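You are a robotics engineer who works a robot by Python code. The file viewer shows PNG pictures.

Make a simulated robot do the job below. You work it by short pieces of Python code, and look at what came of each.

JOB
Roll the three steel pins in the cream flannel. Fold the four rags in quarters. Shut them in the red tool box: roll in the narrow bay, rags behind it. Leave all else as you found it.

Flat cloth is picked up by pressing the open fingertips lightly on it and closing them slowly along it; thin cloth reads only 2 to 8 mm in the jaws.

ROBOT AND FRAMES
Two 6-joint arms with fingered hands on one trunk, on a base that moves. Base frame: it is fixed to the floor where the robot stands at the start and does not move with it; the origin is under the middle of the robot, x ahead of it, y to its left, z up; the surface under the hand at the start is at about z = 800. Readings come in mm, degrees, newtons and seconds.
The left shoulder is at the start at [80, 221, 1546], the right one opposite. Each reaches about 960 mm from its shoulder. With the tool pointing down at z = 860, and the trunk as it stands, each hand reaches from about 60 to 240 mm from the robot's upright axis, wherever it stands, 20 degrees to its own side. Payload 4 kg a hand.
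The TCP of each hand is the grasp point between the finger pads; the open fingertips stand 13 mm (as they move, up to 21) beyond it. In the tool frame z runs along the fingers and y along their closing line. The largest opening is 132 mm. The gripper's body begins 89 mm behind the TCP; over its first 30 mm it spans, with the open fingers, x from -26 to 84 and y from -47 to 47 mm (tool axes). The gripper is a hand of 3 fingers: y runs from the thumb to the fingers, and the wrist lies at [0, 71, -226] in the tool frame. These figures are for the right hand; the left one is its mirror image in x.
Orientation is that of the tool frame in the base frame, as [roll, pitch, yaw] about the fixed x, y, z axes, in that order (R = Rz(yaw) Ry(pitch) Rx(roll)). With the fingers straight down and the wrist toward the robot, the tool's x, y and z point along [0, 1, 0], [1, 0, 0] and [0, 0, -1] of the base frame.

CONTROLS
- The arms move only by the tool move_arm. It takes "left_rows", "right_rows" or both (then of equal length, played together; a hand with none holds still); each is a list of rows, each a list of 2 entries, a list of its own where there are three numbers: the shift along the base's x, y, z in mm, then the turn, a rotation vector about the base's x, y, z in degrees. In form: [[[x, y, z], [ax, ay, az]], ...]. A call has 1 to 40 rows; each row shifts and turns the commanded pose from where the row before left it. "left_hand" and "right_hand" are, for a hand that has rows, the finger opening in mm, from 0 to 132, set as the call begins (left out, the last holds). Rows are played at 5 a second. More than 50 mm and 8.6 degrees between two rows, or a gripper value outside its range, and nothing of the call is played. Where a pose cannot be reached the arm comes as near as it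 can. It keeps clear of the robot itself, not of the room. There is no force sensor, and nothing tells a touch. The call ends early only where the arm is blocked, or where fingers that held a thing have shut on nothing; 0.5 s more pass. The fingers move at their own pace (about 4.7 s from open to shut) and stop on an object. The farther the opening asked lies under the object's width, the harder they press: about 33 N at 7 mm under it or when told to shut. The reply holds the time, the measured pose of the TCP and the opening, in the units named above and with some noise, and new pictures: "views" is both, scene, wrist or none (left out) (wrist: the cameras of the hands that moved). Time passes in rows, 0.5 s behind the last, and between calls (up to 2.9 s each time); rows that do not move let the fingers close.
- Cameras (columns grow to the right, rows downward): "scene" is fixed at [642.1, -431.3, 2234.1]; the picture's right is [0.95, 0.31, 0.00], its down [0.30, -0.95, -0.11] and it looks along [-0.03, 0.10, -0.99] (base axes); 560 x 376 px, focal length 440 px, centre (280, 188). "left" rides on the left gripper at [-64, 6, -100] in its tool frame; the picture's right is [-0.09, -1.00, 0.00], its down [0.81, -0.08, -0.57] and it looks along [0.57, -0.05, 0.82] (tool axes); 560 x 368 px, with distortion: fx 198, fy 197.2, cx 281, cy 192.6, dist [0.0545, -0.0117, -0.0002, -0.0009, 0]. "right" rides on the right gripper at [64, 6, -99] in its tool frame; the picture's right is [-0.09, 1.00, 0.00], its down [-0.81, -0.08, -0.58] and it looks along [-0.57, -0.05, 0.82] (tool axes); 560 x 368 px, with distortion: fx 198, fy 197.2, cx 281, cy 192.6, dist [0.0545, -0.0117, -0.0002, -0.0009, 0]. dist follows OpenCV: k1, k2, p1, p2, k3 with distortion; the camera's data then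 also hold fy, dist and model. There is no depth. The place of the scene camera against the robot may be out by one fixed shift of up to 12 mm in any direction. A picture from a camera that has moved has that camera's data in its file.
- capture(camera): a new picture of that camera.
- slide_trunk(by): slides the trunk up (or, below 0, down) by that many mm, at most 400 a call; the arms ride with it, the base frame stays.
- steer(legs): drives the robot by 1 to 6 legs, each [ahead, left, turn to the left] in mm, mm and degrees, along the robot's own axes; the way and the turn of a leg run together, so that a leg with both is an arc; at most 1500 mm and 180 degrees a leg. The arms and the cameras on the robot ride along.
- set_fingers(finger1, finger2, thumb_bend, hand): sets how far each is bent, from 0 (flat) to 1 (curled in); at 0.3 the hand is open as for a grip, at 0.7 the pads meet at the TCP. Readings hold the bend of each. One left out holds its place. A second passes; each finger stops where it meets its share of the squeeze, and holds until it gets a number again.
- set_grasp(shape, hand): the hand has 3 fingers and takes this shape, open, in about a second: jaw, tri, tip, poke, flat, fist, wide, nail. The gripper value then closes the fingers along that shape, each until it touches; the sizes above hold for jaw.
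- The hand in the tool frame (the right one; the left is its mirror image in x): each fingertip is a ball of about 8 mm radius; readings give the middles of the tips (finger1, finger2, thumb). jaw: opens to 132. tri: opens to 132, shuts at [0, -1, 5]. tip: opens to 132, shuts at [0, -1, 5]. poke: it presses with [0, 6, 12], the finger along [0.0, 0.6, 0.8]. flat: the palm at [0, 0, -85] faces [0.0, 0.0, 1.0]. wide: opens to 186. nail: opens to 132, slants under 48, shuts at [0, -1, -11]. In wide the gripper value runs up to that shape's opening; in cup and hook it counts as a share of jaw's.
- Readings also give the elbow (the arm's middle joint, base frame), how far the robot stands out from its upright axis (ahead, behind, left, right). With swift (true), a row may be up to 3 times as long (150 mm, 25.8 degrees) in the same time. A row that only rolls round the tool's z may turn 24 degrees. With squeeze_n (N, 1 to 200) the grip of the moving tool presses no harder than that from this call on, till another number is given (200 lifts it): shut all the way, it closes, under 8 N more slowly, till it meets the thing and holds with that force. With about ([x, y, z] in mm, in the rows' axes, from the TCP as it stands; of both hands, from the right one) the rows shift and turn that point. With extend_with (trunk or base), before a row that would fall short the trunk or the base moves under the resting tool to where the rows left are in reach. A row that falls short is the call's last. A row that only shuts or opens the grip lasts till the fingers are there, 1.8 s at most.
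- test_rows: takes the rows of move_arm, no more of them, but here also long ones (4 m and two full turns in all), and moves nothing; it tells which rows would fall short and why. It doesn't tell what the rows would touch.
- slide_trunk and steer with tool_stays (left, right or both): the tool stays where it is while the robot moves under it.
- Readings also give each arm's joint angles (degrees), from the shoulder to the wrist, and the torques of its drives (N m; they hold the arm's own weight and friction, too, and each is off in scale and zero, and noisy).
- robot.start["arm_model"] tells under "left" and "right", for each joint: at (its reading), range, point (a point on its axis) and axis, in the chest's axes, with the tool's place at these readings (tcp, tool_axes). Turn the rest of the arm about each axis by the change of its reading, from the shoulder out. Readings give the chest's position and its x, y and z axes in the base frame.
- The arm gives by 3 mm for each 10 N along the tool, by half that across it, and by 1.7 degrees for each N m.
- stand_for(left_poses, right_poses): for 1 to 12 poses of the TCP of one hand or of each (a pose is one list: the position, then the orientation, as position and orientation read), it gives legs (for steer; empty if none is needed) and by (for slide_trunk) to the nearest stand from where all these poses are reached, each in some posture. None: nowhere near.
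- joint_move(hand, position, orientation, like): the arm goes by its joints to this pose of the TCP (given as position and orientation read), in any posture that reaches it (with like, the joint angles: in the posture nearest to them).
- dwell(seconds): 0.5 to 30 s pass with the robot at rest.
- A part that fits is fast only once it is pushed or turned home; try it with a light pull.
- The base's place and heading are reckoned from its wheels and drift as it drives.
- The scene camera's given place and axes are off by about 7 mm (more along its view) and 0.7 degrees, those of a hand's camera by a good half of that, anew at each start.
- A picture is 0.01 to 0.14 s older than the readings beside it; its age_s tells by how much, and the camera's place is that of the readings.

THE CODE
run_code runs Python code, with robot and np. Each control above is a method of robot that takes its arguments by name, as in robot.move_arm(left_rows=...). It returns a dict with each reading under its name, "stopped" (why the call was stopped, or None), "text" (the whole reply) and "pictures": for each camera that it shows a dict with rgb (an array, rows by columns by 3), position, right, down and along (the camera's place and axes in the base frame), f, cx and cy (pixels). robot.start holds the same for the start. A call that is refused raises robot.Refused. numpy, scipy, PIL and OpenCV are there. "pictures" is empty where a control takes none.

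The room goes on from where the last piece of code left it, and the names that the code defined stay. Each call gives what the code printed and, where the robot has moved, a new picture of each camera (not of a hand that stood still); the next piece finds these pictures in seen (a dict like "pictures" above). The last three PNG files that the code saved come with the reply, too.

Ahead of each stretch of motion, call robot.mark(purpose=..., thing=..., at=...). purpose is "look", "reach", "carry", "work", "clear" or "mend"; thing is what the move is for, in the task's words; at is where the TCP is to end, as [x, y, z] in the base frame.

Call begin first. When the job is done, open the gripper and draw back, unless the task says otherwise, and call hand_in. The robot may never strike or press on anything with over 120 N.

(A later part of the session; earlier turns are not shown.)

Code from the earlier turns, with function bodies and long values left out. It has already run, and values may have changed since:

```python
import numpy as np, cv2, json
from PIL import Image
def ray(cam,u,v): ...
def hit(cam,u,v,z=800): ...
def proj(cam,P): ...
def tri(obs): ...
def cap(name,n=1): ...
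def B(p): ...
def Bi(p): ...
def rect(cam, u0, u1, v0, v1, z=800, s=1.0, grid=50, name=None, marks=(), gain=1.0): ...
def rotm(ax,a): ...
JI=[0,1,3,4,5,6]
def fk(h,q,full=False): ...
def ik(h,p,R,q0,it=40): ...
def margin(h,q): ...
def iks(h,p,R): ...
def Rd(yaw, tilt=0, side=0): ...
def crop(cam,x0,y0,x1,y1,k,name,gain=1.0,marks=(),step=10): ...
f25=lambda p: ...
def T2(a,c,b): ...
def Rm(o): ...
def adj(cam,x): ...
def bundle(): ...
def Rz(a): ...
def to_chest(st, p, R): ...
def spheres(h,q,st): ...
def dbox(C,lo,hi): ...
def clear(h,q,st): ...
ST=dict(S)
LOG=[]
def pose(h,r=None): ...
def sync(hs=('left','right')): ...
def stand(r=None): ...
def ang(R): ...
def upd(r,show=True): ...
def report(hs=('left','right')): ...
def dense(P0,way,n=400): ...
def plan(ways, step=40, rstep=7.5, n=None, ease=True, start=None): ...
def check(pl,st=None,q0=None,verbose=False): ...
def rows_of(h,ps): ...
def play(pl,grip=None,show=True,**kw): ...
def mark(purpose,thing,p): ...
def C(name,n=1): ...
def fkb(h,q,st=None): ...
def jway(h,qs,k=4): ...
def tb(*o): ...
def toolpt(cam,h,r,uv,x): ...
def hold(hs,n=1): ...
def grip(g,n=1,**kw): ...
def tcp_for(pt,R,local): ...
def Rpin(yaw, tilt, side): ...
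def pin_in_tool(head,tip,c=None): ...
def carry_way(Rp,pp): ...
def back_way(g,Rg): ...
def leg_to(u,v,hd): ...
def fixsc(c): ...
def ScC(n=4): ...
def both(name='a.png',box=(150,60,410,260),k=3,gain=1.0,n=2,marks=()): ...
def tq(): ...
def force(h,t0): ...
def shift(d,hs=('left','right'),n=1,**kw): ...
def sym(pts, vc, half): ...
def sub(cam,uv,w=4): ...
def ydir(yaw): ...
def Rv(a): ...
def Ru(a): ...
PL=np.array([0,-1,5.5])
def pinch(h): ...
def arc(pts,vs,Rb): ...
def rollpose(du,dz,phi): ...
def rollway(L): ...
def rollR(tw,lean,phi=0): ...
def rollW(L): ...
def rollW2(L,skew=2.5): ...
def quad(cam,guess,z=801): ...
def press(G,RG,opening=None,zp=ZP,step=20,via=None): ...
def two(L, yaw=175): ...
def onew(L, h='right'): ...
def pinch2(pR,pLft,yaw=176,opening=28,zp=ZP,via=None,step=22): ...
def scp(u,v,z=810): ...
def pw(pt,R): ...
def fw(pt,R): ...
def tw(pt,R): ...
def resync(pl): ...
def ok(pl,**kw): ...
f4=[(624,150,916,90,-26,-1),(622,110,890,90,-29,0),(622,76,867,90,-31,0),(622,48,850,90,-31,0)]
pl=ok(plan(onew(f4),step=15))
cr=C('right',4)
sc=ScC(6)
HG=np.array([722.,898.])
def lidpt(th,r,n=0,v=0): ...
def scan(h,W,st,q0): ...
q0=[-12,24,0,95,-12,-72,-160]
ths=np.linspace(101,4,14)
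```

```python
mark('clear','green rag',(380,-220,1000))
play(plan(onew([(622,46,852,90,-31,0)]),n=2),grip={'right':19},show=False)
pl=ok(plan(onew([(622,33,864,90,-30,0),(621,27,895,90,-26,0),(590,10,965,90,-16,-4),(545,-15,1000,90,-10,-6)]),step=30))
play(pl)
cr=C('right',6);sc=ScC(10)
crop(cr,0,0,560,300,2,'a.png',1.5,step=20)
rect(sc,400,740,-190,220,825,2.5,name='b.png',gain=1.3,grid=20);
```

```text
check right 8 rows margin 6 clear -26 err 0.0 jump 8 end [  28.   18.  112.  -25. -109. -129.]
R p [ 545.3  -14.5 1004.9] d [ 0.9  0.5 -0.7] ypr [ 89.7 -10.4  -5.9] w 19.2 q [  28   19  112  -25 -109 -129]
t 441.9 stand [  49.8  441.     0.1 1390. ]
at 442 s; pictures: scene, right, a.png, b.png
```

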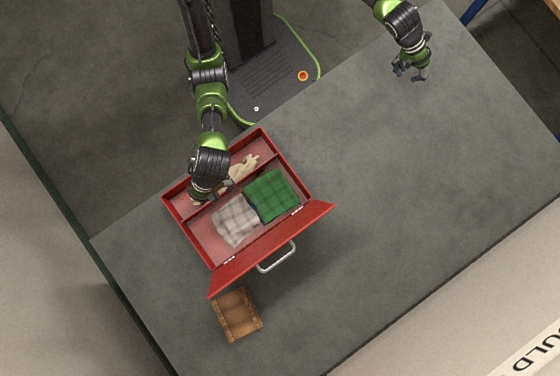

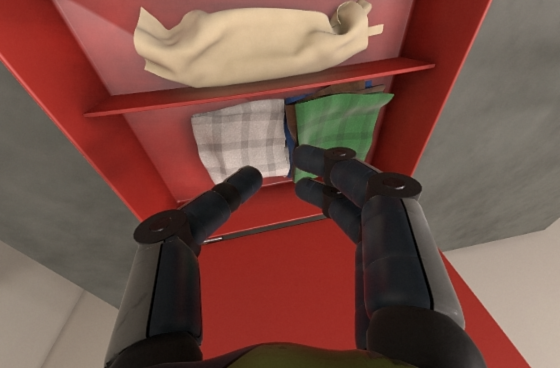

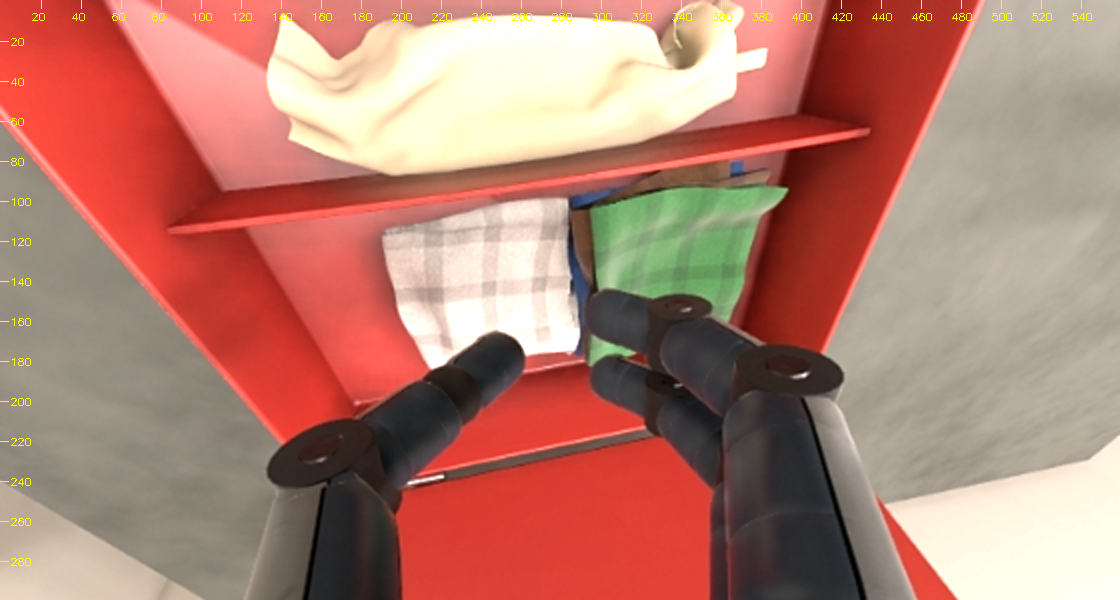

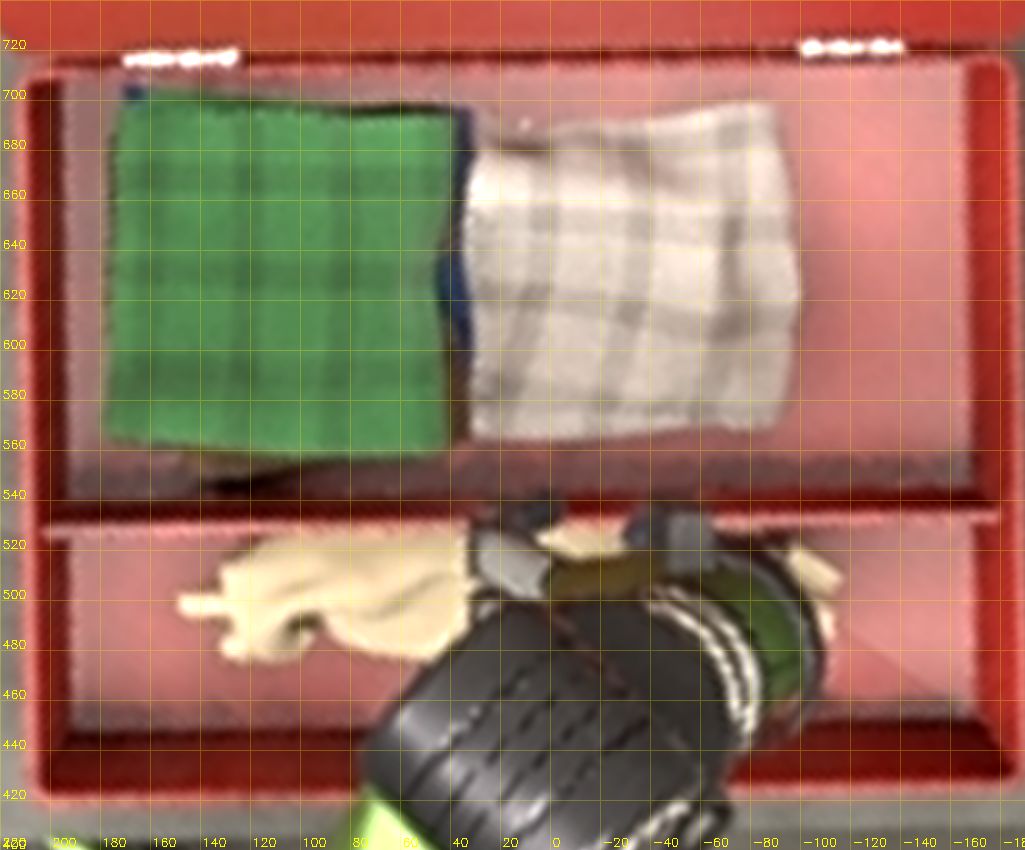

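```python
cr=C('right',16)
crop(cr,120,0,400,100,5,'a.png',1.05,step=20)
crop(cr,310,0,395,70,12,'b.png',1.05,step=10);
def armgap(pl,st=None):
    st=st or stand();n=max(len(v) for v in pl.values());q={h:np.array(ST[h+'_joint angles'],float) for h in ('left','right')};out=[]
    for i in range(n):
        S={}
        for h in q:
            if h in pl: q[h],e=ik(h,*to_chest(st,*pl[h][min(i,len(pl[h])-1)]),q[h])
            S[h]=spheres(h,q[h],st)
        (a,ra),(b,rb)=S['left'],S['right']
        out.append(round((np.linalg.norm(a[:,None]-b[None],axis=2)-ra[:,None]-rb[None]).min()))
    return out
def Rl(phi): return Rv(phi)@Rd(-180)
pre=pw(lidpt(101,256,0,270),Rl(20))
W={'left':[pw((640,520,1040),Rv(14)@Rd(-170)),pw((735,350,1140),Rv(19)@Rd(-177)),pre],
   'right':onew([(495,-90,1010,90,-6,-6),(430,-170,1005,90,-2,-6),(380,-225,1000,90,0,-6)])['right']}
pl=ok(plan(W,step=40));print(armgap(pl))
full={'left':pl['left']+[pw(lidpt(t,256,0,175),Rl(np.interp(t,[4,101],[55,20]))) for t in ths],'right':pl['right']}
print(armgap(full))
```

```text
check left 15 rows margin 11 clear 36 err 0.0 jump 8 end [ -38.   52.   70.  -34.  -72. -147.]
check right 15 rows margin 7 clear 104 err 0.0 jump 4 end [  59.   17.  112.  -15.  -91. -152.]
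[312, 312, 312, 312, 312, 310, 306, 299, 290, 281, 272, 262, 252, 244, 241]
[312, 312, 312, 312, 312, 310, 306, 299, 290, 281, 272, 262, 252, 244, 241, 196, 189, 172, 151, 134, 114, 88, 54, 26, -8, -30, -30, -41, -30]
at 442 s; pictures: a.png, b.png
```

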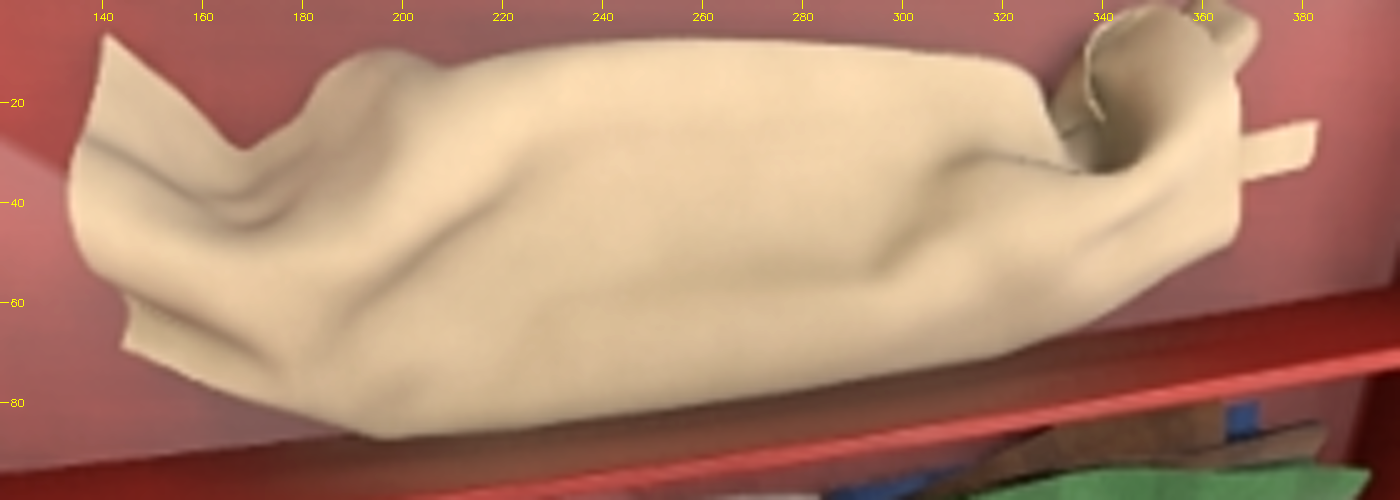

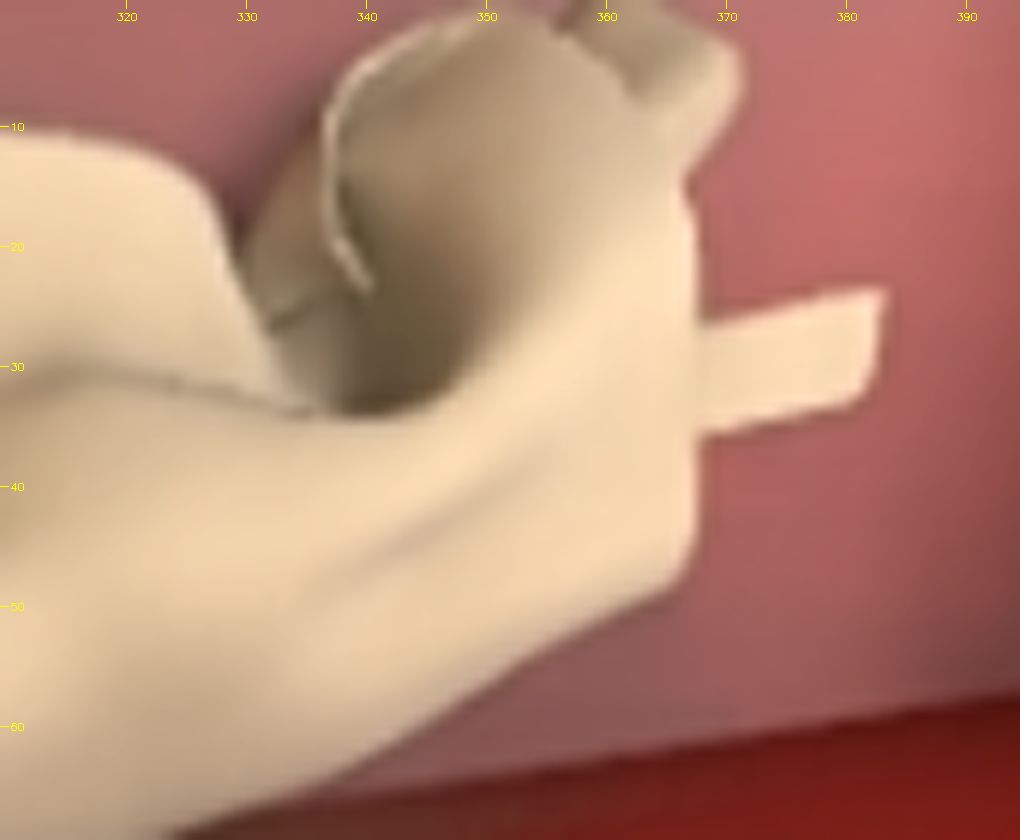

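```python
st=stand()
ql=np.array([-44,65,0,44,-42,-65,-133.]);SL=[]
for t in ths:
    ql,e=ik('left',*to_chest(st,*pw(lidpt(t,256,0,178),Rl(np.interp(t,[4,101],[50,20])))),ql);SL.append(spheres('left',ql,st))
print(SL[-1][0].round()[[0,4,5,10,11,12,13]])
for P,yw,tl,sd in [((380,-225,1000),90,0,-6),((330,-300,1000),90,-10,0),((250,-300,1000),80,-10,0),((250,-300,1100),80,-15,0),((330,-300,1100),80,-15,-5),((330,-280,1000),80,-25,0),((200,-280,950),70,-20,0),((380,-290,1050),80,-20,-5)]:
    R=Rd(yw,tl,sd);q=np.array(ST['right_joint angles'],float)
    for p_,R_ in plan({'right':[pw(P,R)]},step=60)['right']: q,e=ik('right',*to_chest(st,p_,R_),q)
    b,rb=spheres('right',q,st)
    print(P,yw,tl,round(e,1),q[JI].round(),'elbow',b[11].round(),'wrist',b[12].round(),'gap',[round((np.linalg.norm(a[:,None]-b[None],axis=2)-ra[:,None]-rb[None]).min()) for a,ra in SL[8:]])
sc=ScC(4);rect(sc,-200,1200,-900,500,800,0.7,name='a.png',grid=100);
```

```text
[[ 130.  660. 1390.]
 [ 166.  511. 1046.]
 [ 191.  404. 1008.]
 [ 244.  178. 1010.]
 [ 191.  404. 1008.]
 [ 244.  178. 1010.]
 [ 299.  178. 1009.]]
(380, -225, 1000) 90 0 0.0 [  59.   17.  112.  -15.  -91. -152.] elbow [ 263.    1. 1083.] wrist [ 356. -153. 1230.] gap [32, 3, -22, -30, -35, -33]
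(330, -300, 1000) 90 -10 0.0 [  68.   30.   93.  -11.  -95. -162.] elbow [ 257.  -89. 1113.] wrist [ 330. -270. 1240.] gap [41, 27, 15, 19, 37, 51]
(250, -300, 1000) 80 -10 0.0 [  76.   27.   98.  -12.  -97. -160.] elbow [ 209.  -86. 1106.] wrist [ 255. -270. 1240.] gap [54, 40, 27, 25, 38, 49]
(250, -300, 1100) 80 -15 0.0 [  77.   38.   99.  -11. -113. -163.] elbow [ 215. -135. 1173.] wrist [ 252. -291. 1342.] gap [66, 57, 61, 67, 85, 111]
(330, -300, 1100) 80 -15 0.0 [  70.   40.   95.   -9. -111. -154.] elbow [ 256. -132. 1176.] wrist [ 311. -287. 1341.] gap [54, 47, 50, 60, 81, 109]
(330, -280, 1000) 80 -25 0.0 [  70.   35.   84.   -8. -106. -153.] elbow [ 255. -121. 1127.] wrist [ 324. -312. 1240.] gap [49, 40, 36, 43, 62, 86]
(200, -280, 950) 70 -20 0.0 [  83.   25.   93.   -9. -100. -156.] elbow [ 170.  -87. 1084.] wrist [ 196. -291. 1192.] gap [65, 49, 38, 33, 43, 53]
(380, -290, 1050) 80 -20 0.0 [  66.   39.   87.   -7. -106. -149.] elbow [ 282. -125. 1155.] wrist [ 357. -298. 1291.] gap [44, 38, 37, 48, 70, 100]
at 442 s; pictures: a.png
```

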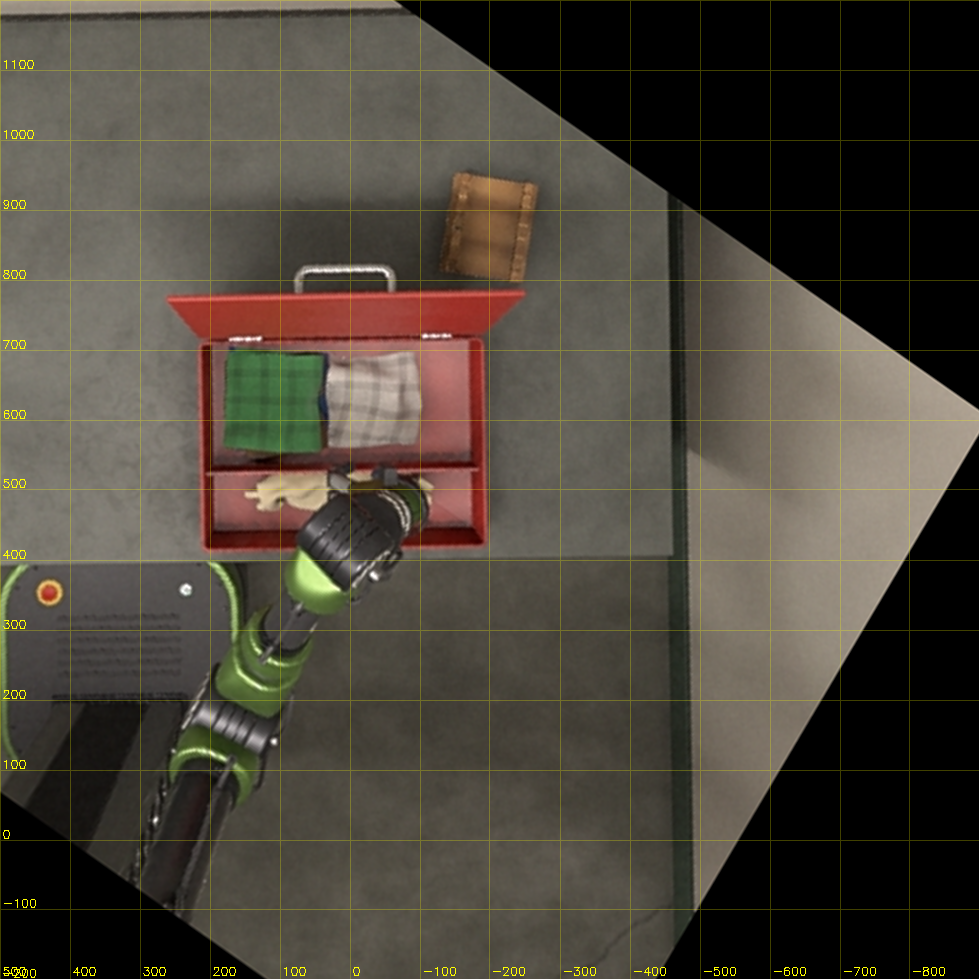

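```python
W={'left':[pw((640,520,1040),Rv(14)@Rd(-170)),pw((735,350,1140),Rv(19)@Rd(-177)),pre],
   'right':onew([(480,-100,1030,87,-12,-6),(400,-200,1060,83,-14,-5),(330,-285,1080,80,-15,-5)])['right']}
pl=ok(plan(W,step=40))
mark('reach','tool box lid, edge',tcp_for(lidpt(101,256,0,178),Rl(20),PL))
play(pl,grip={'left':44})
cl=C('left',6);sc=ScC(8)
crop(cl,160,60,440,368,3,'a.png',1.3,step=20)
```

```text
check left 16 rows margin 11 clear 36 err 0.0 jump 7 end [ -38.   52.   70.  -34.  -72. -147.]
check right 16 rows margin 3 clear 105 err 0.0 jump 4 end [  70.   36.   98.   -9. -110. -154.]
L p [ 768.3  270.5 1153.9] d [ 0.2  0.5 -0.2] ypr [-179.8   19.9   -0.2] w 43.0 q [ -38   52   70  -34  -72 -147]
R p [ 330.7 -285.8 1085. ] d [ 1.3 -0.4 -0.6] ypr [ 80.1 -14.9  -4.7] w 19.2 q [  70   36   98   -9 -110 -154]
t 446.4 stand [  49.8  441.     0.1 1390. ]
at 446 s; pictures: scene, right, left, a.png
```

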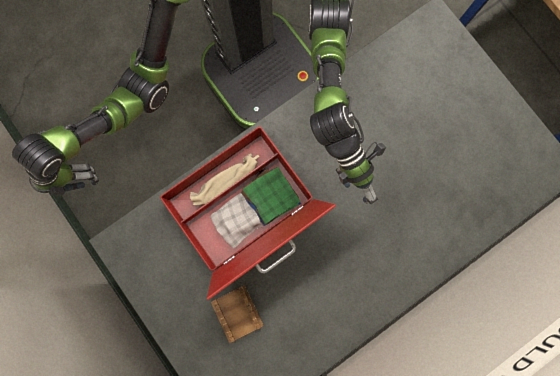

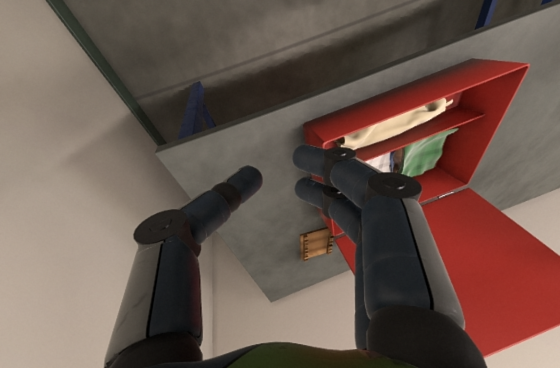

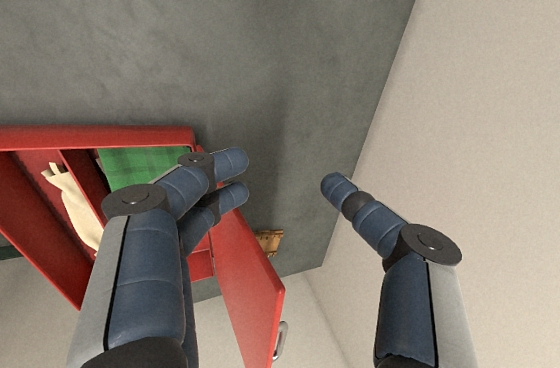

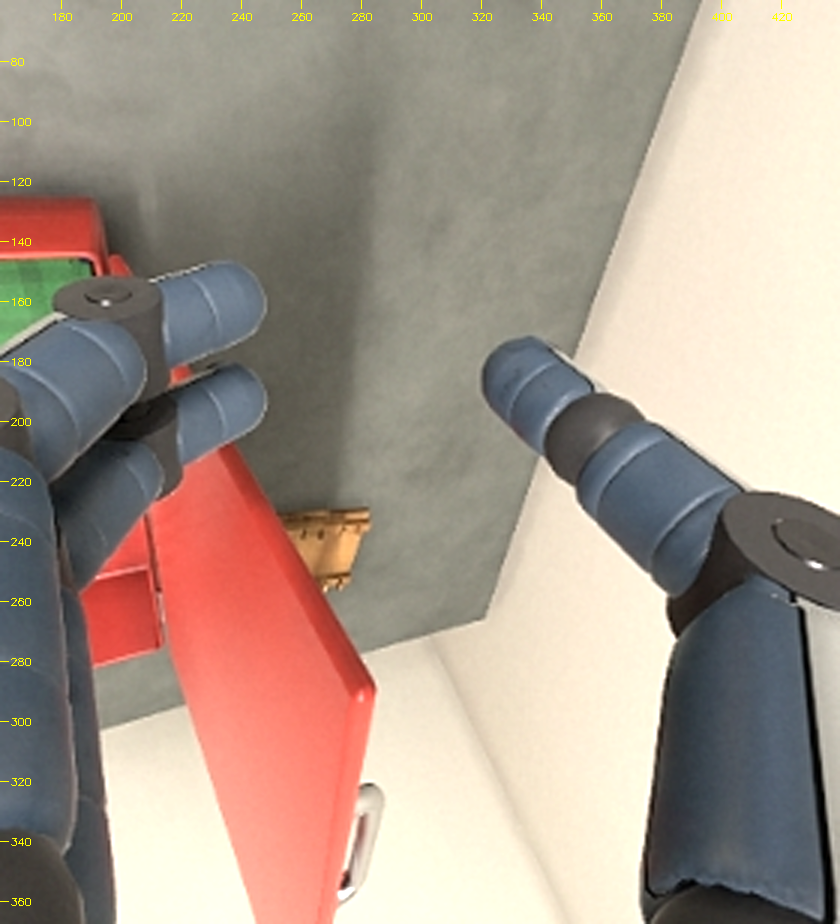

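```python
cr=C('right',8);cl=C('left',8);sc=ScC(16)
a=crop(sc,300,185,350,225,14,None,1.3,step=10);b=crop(sc,240,115,290,155,14,None,1.3,step=10)
Image.fromarray(np.hstack([a,b])).save('a.png')
a=crop(cl,255,270,305,310,14,None,1.0,step=10);b=crop(cl,170,120,220,160,14,None,1.2,step=10)
Image.fromarray(np.hstack([a,b])).save('b.png')
crop(cr,420,45,545,215,6,'c.png',1.4,step=10);
```

```text
at 446 s; pictures: a.png, b.png, c.png
```

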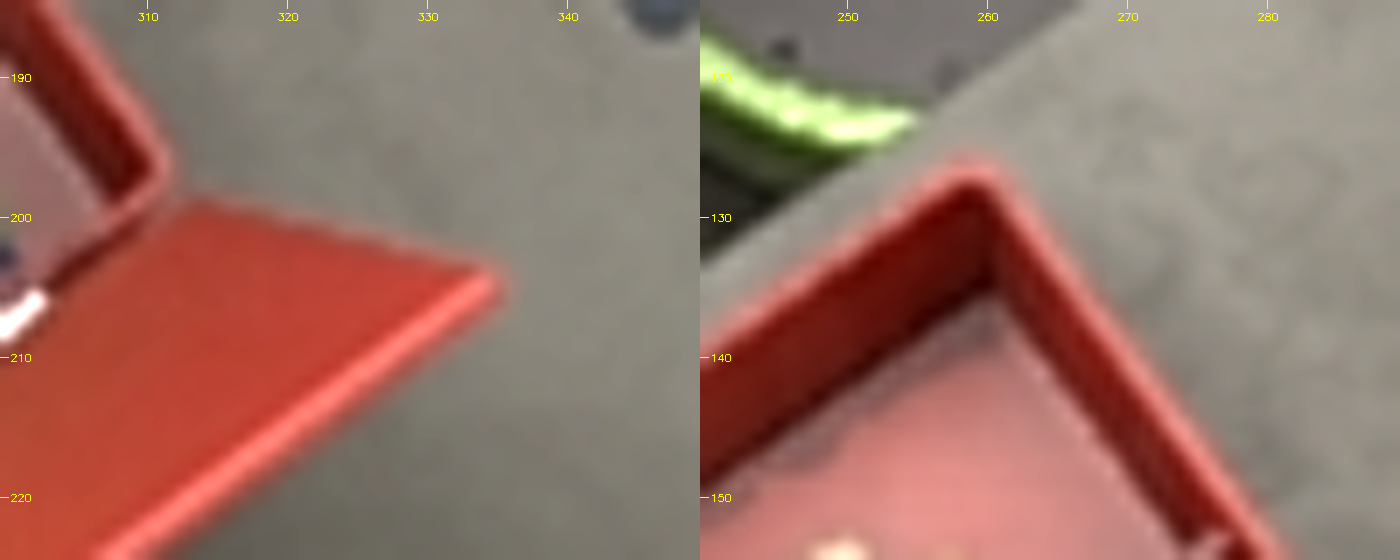

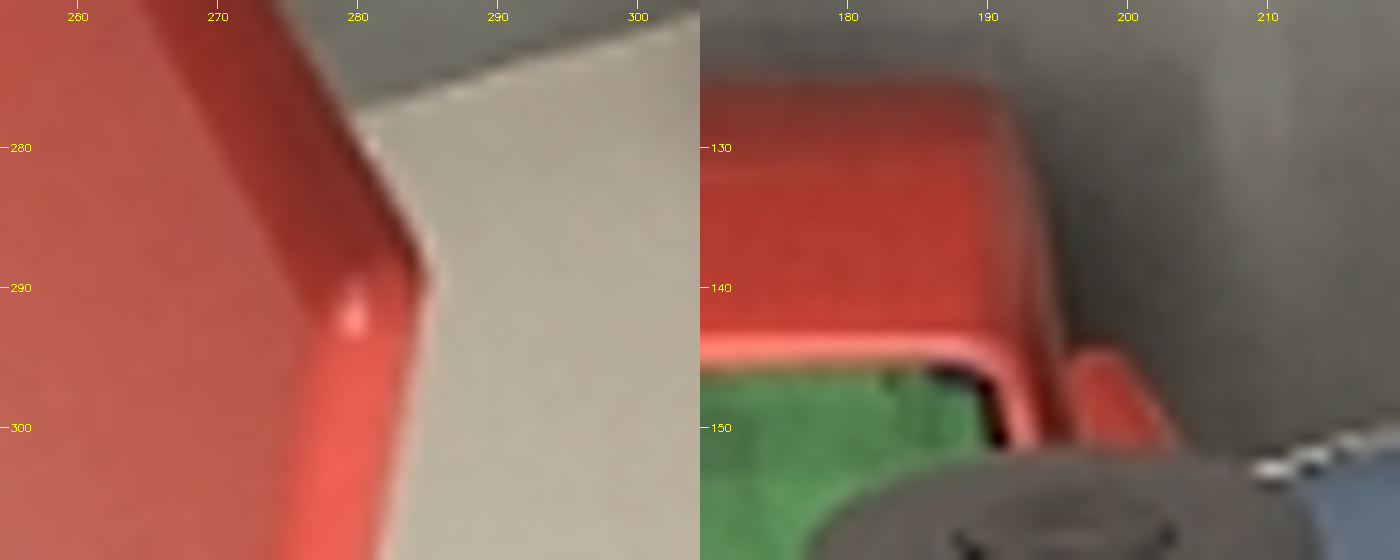

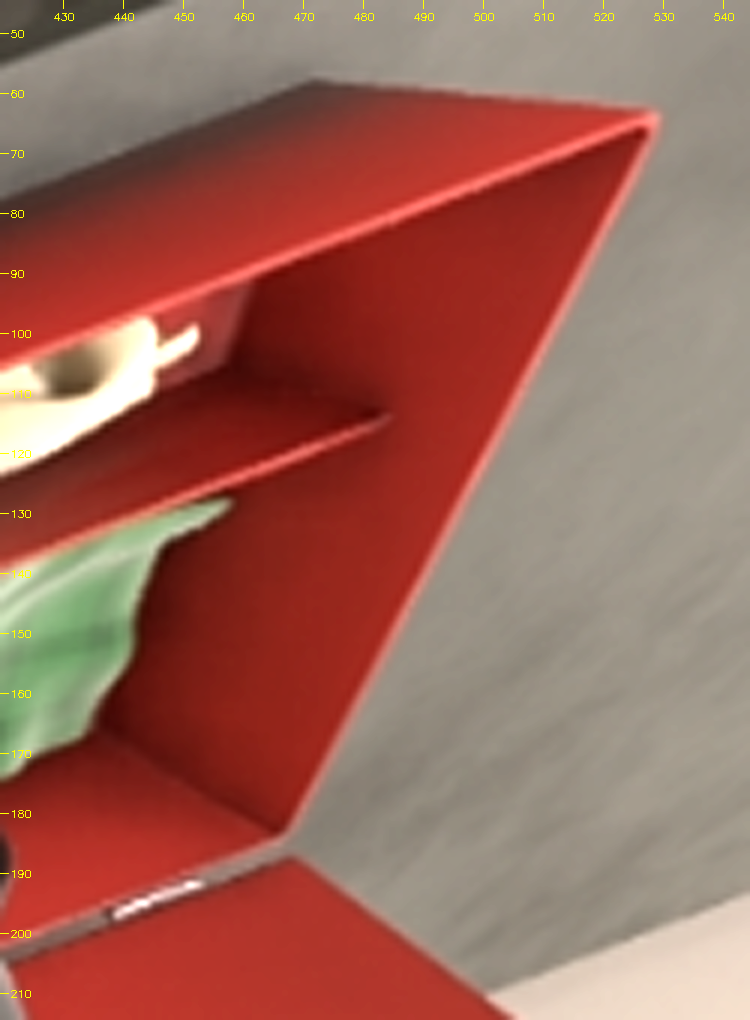

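```python
print('top corner mid',tb((cl,281,290.5),(sc,335.3,204.6)))
print('top inner',tb((cl,276.5,292),(sc,334.6,203.6)),'outer',tb((cl,285,289),(sc,336,205.5)))
print('lid hinge-end corner',tb((cl,197.5,144.5),(sc,313,198.3),(cr,468,187)))
print('rear rim corner',tb((cl,192,143.8),(sc,312,196),(cr,467,183.5)))
print('front rim corner',tb((cr,529.5,62.5),(sc,259,125)))
print('front bottom corner',Bi(hit(cr,471,57.5,800)))
print('front rim by z=896',Bi(hit(cr,529.5,62.5,896)),Bi(hit(sc,259,125,896)))
```

```text
top corner mid (array([ 768.2,  204.5, 1180.4]), [4.3, 4.3])
top inner (array([ 765.1,  204.6, 1180.5]), [4.5, 4.5]) outer (array([ 771.1,  204.6, 1180.3]), [4.3, 4.3])
lid hinge-end corner (array([717.4, 200.2, 898.8]), [3.6, 3.1, 2.2])
rear rim corner (array([709.5, 200.9, 893.5]), [4.7, 4.7, 2.6])
front rim corner (array([432. , 200.4, 890.9]), [1.2, 1.2])
front bottom corner [427.  188.3 800. ]
front rim by z=896 [428.2 192.9 896. ] [434.4 199.3 896. ]
at 446 s; pictures: none, as the robot has not moved
```

```python
def hitv(c,x,y,v):
    o,d=ray(c,x,y);o=Bi(o);d=Bi(d);return o+d*(v-o[1])/d[1]
for v in (197,200,203):
    t_=hitv(cl,281,290.5,v);h_=hitv(cl,197.5,144.5,v);print(v,t_,h_,np.linalg.norm(t_-h_).round(1),np.degrees(np.arctan2(t_[2]-h_[2],h_[0]-t_[0])).round(1),hitv(cl,192,143.8,v),hitv(cl,276.5,292,v),hitv(cl,285,289,v))
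print(ST['left_fingertips'],ST['left_width'])
L=[l for l in LOG if l[0]=='left' and l[1]=='jaw'];seen_=set()
for l in L:
    k=round(l[2]/3)
    if k not in seen_: seen_.add(k);print(l[2],l[4])
```

```text
197 [ 765.8  197.  1177.1] [717.7 197.  900.3] 280.9 99.8 [709.5 197.  896.6] [ 762.4  197.  1177.2] [ 768.9  197.  1176.9]
200 [ 764.9  200.  1178.6] [718.  200.  907.9] 274.8 99.8 [709.9 200.  904.2] [ 761.6  200.  1178.7] [ 768.   200.  1178.4]
203 [ 764.1  203.  1180.1] [718.2 203.  915.4] 268.6 99.8 [710.3 203.  911.8] [ 760.9  203.  1180.1] [ 767.1  203.  1179.9]
[[-11.6, 29.8, 5.3], [12.7, 29.5, 5.9], [-0.6, -31.1, 3.9]] 43.0
40.2 [[-12.4, 28.1, 6.1], [11.6, 28.4, 5.1], [0.1, -29.6, 3.9]]
25.5 [[-12.1, 21.0, 5.0], [11.7, 21.4, 4.7], [0.4, -21.9, 4.1]]
25.9 [[-12.1, 21.0, 5.0], [11.7, 21.4, 4.7], [0.4, -21.9, 4.1]]
0.0 [[-12.3, 4.9, 6.0], [11.7, 5.7, 5.9], [0.1, -6.8, 5.5]]
17.1 [[-11.9, 16.7, 5.6], [12.2, 17.3, 6.4], [-0.4, -17.1, 3.8]]
13.3 [[-12.7, 13.5, 5.1], [11.7, 14.2, 4.9], [-0.1, -15.1, 4.1]]
67.2 [[-11.9, 42.2, 5.8], [12.6, 42.2, 4.9], [0.2, -43.5, 4.6]]
76.6 [[-12.7, 45.9, 5.1], [12.3, 46.2, 4.8], [-0.1, -46.6, 6.1]]
81.5 [[-12.2, 48.3, 4.9], [12.3, 48.0, 5.4], [0.4, -50.6, 5.2]]
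13.6 [[-11.8, 11.6, 4.3], [12.2, 10.5, 4.0], [-0.1, -11.4, 2.3]]
29.0 [[-12.4, 21.9, 5.3], [12.3, 21.5, 5.3], [-0.1, -22.7, 4.2]]
43.0 [[-11.6, 29.8, 5.3], [12.7, 29.5, 5.9], [-0.6, -31.1, 3.9]]
at 446 s; pictures: none, as the robot has not moved
```

```python
HG=np.array([713.,897.])
def lp(th,phi,r=265,v=170): return pw(lidpt(th,r,2.5,v),Rl(phi))
print(lidpt(100.2,284.5,2.5),lidpt(0,284.5,2.5))
pl=ok(plan({'left':[lp(100.2,16,v=225),lp(100.2,15)]},step=24))
play(pl,grip={'left':36},show=False)
grip({'left':22},2,squeeze_n=10)
cl=C('left',4)
crop(cl,200,120,380,300,5,'a.png',1.2,step=20);
```

```text
[ 765.8    0.  1176.6] [428.5   0.  899.5]
check left 6 rows margin 26 clear -10 err 0.0 jump 8 end [ -44.   70.   38.  -38.  -67. -134.]
L p [ 760.5  170.1 1162.1] d [ 0.5  0.1 -0.3] ypr [-179.8   15.1   -0.2] w 20.3 q [ -44   70   38  -39  -68 -134]
t 449.6 stand [  49.8  441.     0.1 1390. ]
at 450 s; pictures: scene, left, a.png
```

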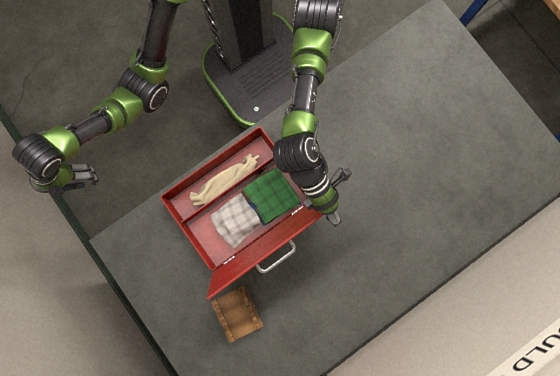

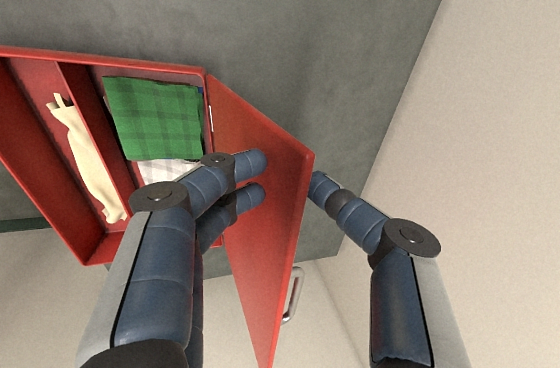

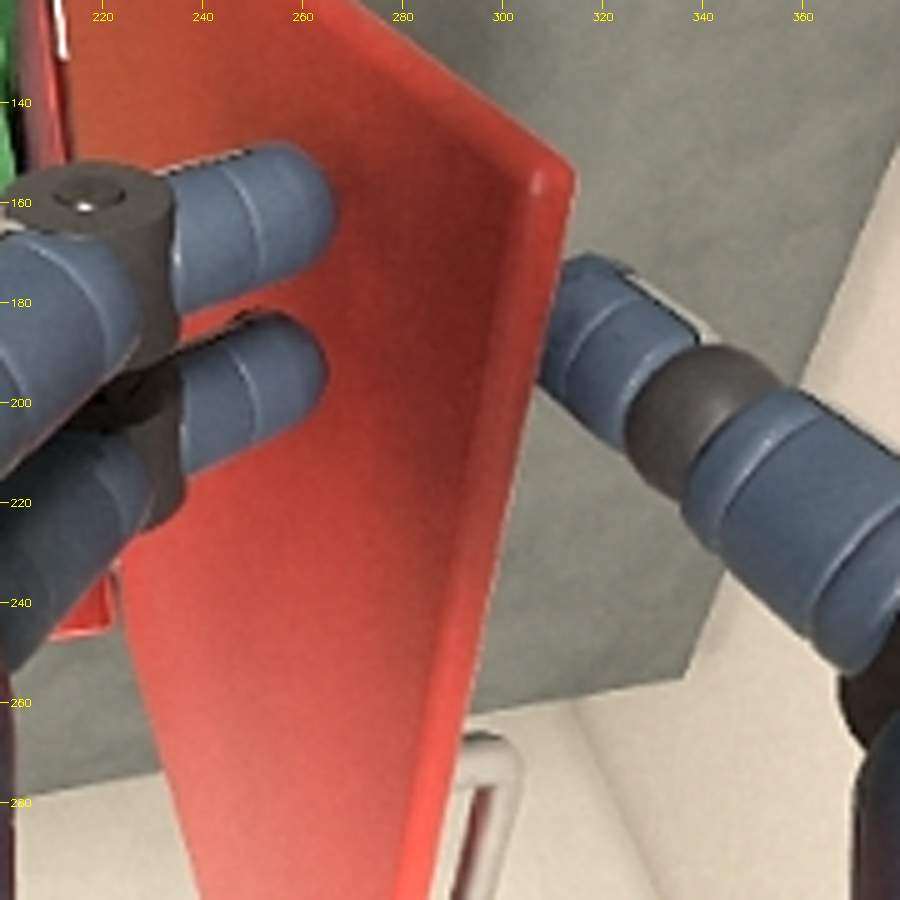

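```python
print(hitv(cl,309,153,197),hitv(cl,309,153,200))
def phi_of(t): return np.interp(t,[4,30,60,100.2],[52,44,32,15])
arc1={'left':[lp(t,phi_of(t)) for t in np.linspace(100.2,55,8)[1:]]}
pl=ok(plan(arc1,step=20));print(armgap(pl))
mark('work','tool box lid',tcp_for(lidpt(4,265,2.5,170),Rl(52),PL))
play(pl)
cl=C('left',3)
crop(cl,200,100,380,280,5,'a.png',1.2,step=20)
e_=lidpt(55,284.5,2.5,197);print(e_,proj(cl,B(e_)))
```

```text
[ 766.9  197.  1175.4] [ 763.7  200.  1181.9]
check left 13 rows margin 34 clear -2 err 0.0 jump 8 end [ -64.   35.   90.  -61.  -79. -131.]
[196, 197, 197, 199, 191, 183, 176, 163, 147, 125, 103, 87, 82]
L p [ 559.1  170.6 1119.6] d [-0.1  0.6  0.1] ypr [-179.9   34.2   -0.1] w 23.1 q [ -64   35   90  -62  -79 -131]
t 452.7 stand [  49.8  441.     0.1 1390. ]
[ 551.9  197.  1131.5] [[289.9 154.9]]
at 453 s; pictures: scene, left, a.png
```

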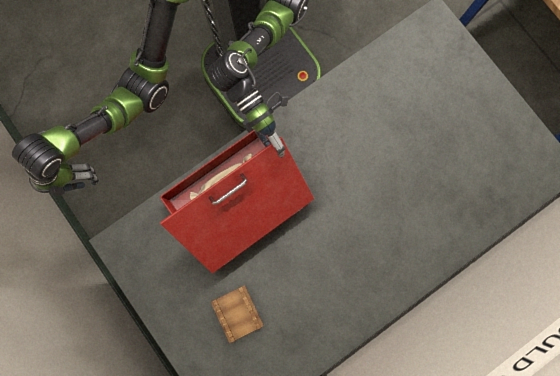

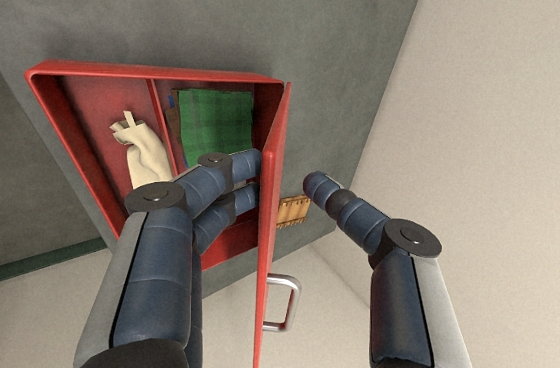

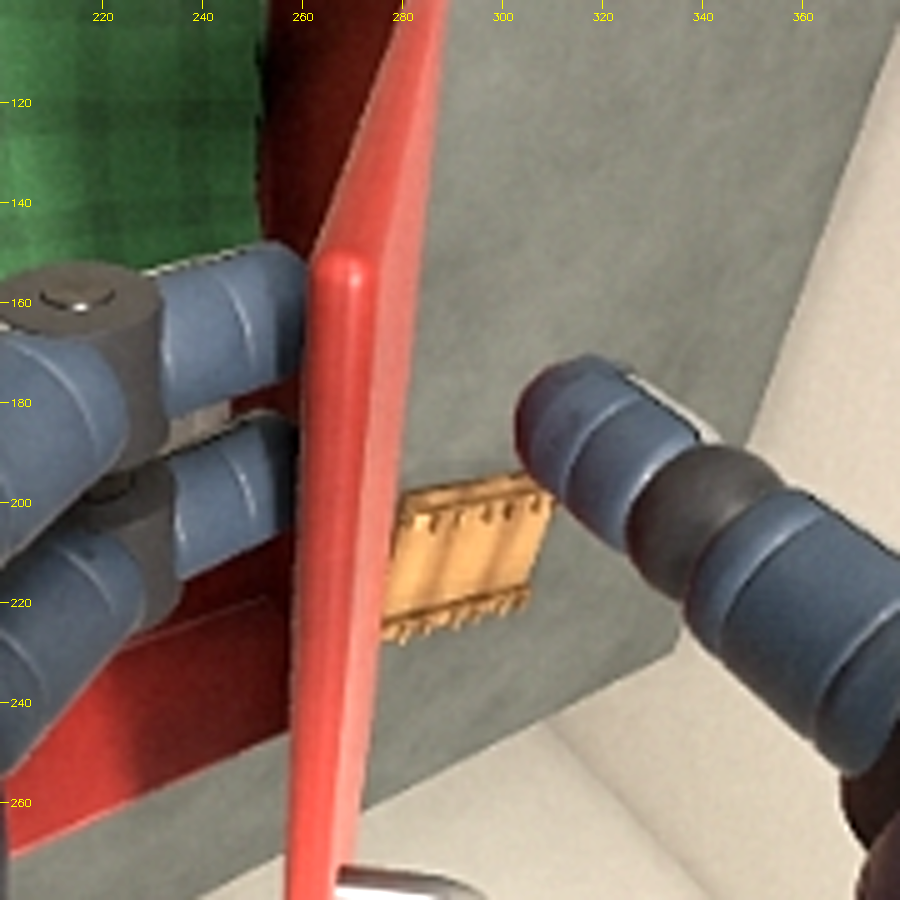

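```python
for v in (196,198,200):
    e_=hitv(cl,267.5,151.5,v);print(v,e_,'r',np.hypot(e_[0]-HG[0],e_[2]-HG[1]).round(1))
print('front rim',Bi(hit(cl,24.5,74,896)),Bi(hit(cl,26,72,896)))
crop(cl,10,50,110,130,9,'a.png',1.2,step=10)
p,R=pose('left');FC=np.array([0,18.8,5.7]);f=p+R@FC;print('fingers',f,np.hypot(f[0]-HG[0],f[2]-HG[1]))
print(ST['left_fingertips'])
```

```text
196 [ 545.4  196.  1122.3] r 280.8
198 [ 542.9  198.  1126.2] r 285.4
200 [ 540.5  200.  1130.1] r 290.0
front rim [432.6 193.8 896. ] [434.1 195.4 896. ]
fingers [ 546.7  170.6 1104.3] 265.75413815030987
[[-12.6, 20.0, 5.5], [12.5, 19.6, 4.7], [0.3, -20.7, 4.3]]
at 453 s; pictures: a.png
```

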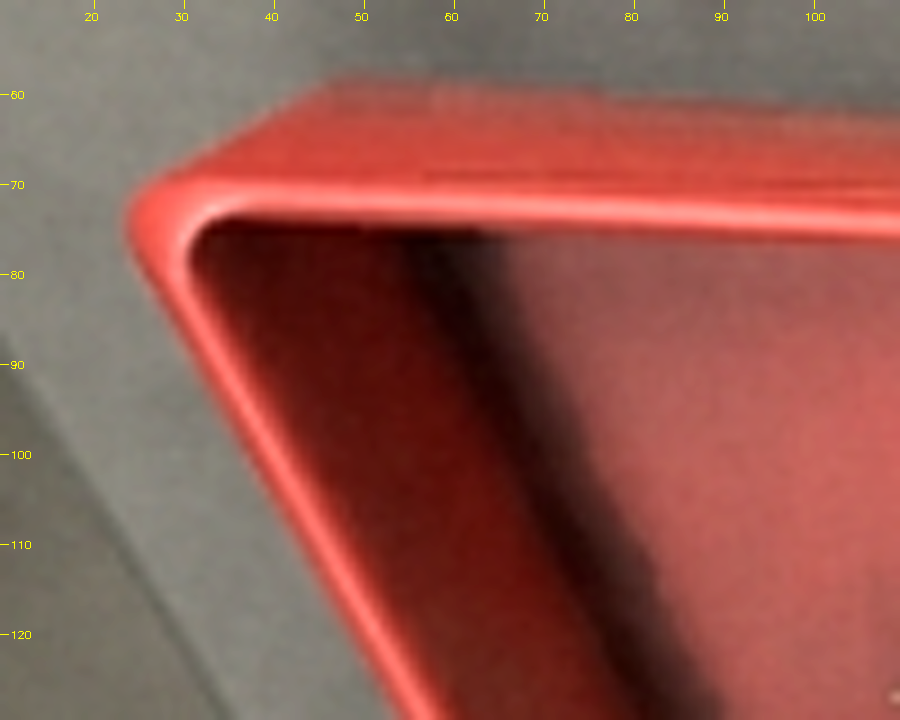

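```python
FC=np.array([0,19.8,5.1])
def fp(pt,phi): R=Rl(phi);return (tcp_for(pt,R,FC),R)
way=[fp(lidpt(a,np.interp(a,[3.8,51],[269,266]),0,170),phi_of(a+3)) for a in np.linspace(51.3,3.8,9)[1:]]
pl=ok(plan({'left':way},step=17));print(armgap(pl))
play(pl)
cl=C('left',4)
crop(cl,170,70,370,270,5,'a.png',1.2,step=20)
p,R=pose('left');print('fingers',p+R@FC)
```

```text
check left 15 rows margin 29 clear 25 err 0.0 jump 4 end [-78.  19.  73. -91. -78. -91.]
[73, 59, 46, 36, 29, 26, 26, 24, 26, 31, 40, 50, 63, 74, 78]
L p [453.  170.7 933.3] d [-0.   0.7 -0.1] ypr [-179.9   51.2    0.1] w 21.7 q [-78  19  73 -91 -78 -91]
t 456.3 stand [  49.8  441.     0.1 1390. ]
fingers [444.6 170.7 914.7]
at 456 s; pictures: scene, left, a.png
```

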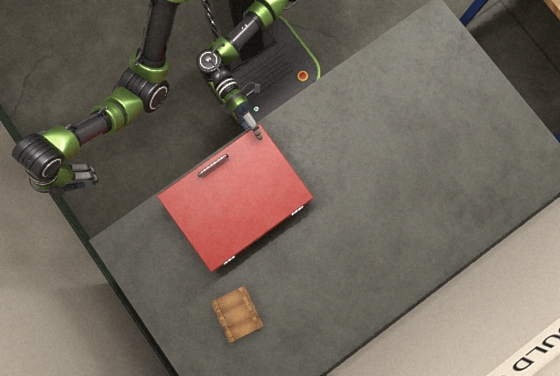

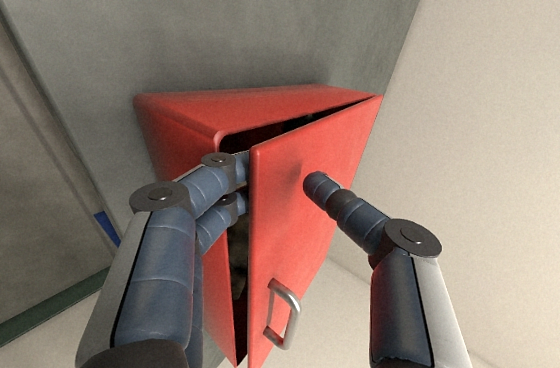

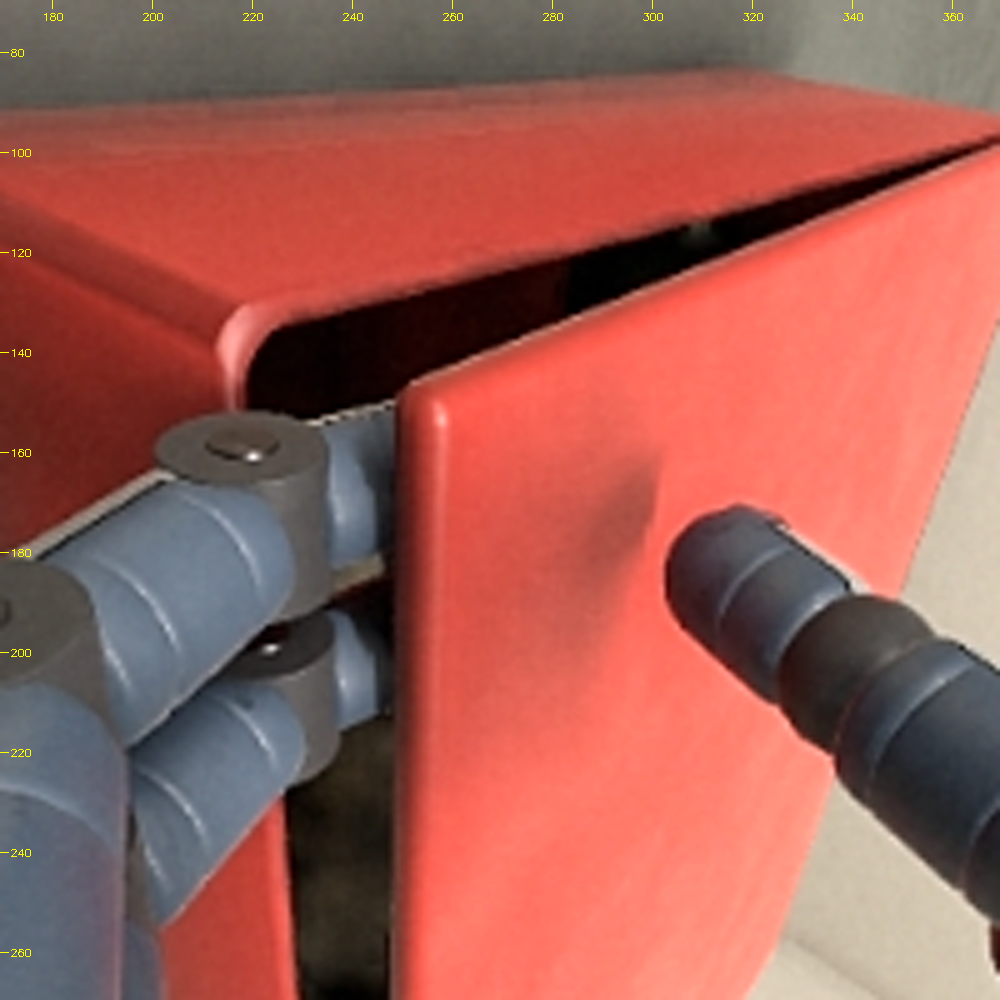

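```python
for v in (194,196,198):
    print(v,'rim',hitv(cl,214,133,v),'lid under',hitv(cl,249.5,147,v),'lid top',hitv(cl,258,151,v))
# front top edge line of rim, two points
for px in [(213.5,140),(214.5,150),(226,240),(228,265)]:
    print(px,Bi(hit(cl,*px,896)))
for px in [(248.5,160),(248,200),(248,260)]:
    print(px,Bi(hit(cl,*px,924)))
```

```text
194 rim [437.5 194.  892.9] lid under [439.4 194.  919.3] lid top [439.2 194.  925.5]
196 rim [434.2 196.  897.6] lid under [436.  196.  922.8] lid top [435.9 196.  928.6]
198 rim [431.  198.  902.4] lid under [432.7 198.  926.2] lid top [432.5 198.  931.8]
(213.5, 140) [434.5 191.6 896. ]
(214.5, 150) [434.5 185.7 896. ]
(226, 240) [436.4 107.7 896. ]
(228, 265) [436.3  75.  896. ]
(248.5, 160) [434.2 190.1 924. ]
(248, 200) [433.7 165.2 924. ]
(248, 260) [433.9 110.5 924. ]
at 456 s; pictures: none, as the robot has not moved
```

```python
pts=[(442,910.5),(438,907.3),(434,906.3),(431,905.4),(428.8,903.9),(427.3,902.2),(426.4,900.5),(425.7,898.7),(425,896.8),(423.5,895),(419,894),(408,897),(398,903)]
pl=ok({'left':[fp((u+0.6,170,z),51.3) for u,z in pts]})
play(pl)
cl=C('left',6);sc=ScC(8)
crop(cl,150,60,400,368,4,'a.png',1.2,step=20)
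rect(sc,380,1000,-280,300,900,1.6,name='b.png',gain=1.2,grid=50);
```

```text
check left 13 rows margin 23 clear 8 err 0.0 jump 2 end [-84.  18.  72. -91. -83. -90.]
L p [407.1 170.  921.8] d [ 0.1 -0.   0.2] ypr [-179.8   51.1    0.1] w 23.1 q [-83  18  72 -91 -83 -90]
t 459.5 stand [  49.8  441.     0.1 1390. ]
at 460 s; pictures: scene, left, a.png, b.png
```

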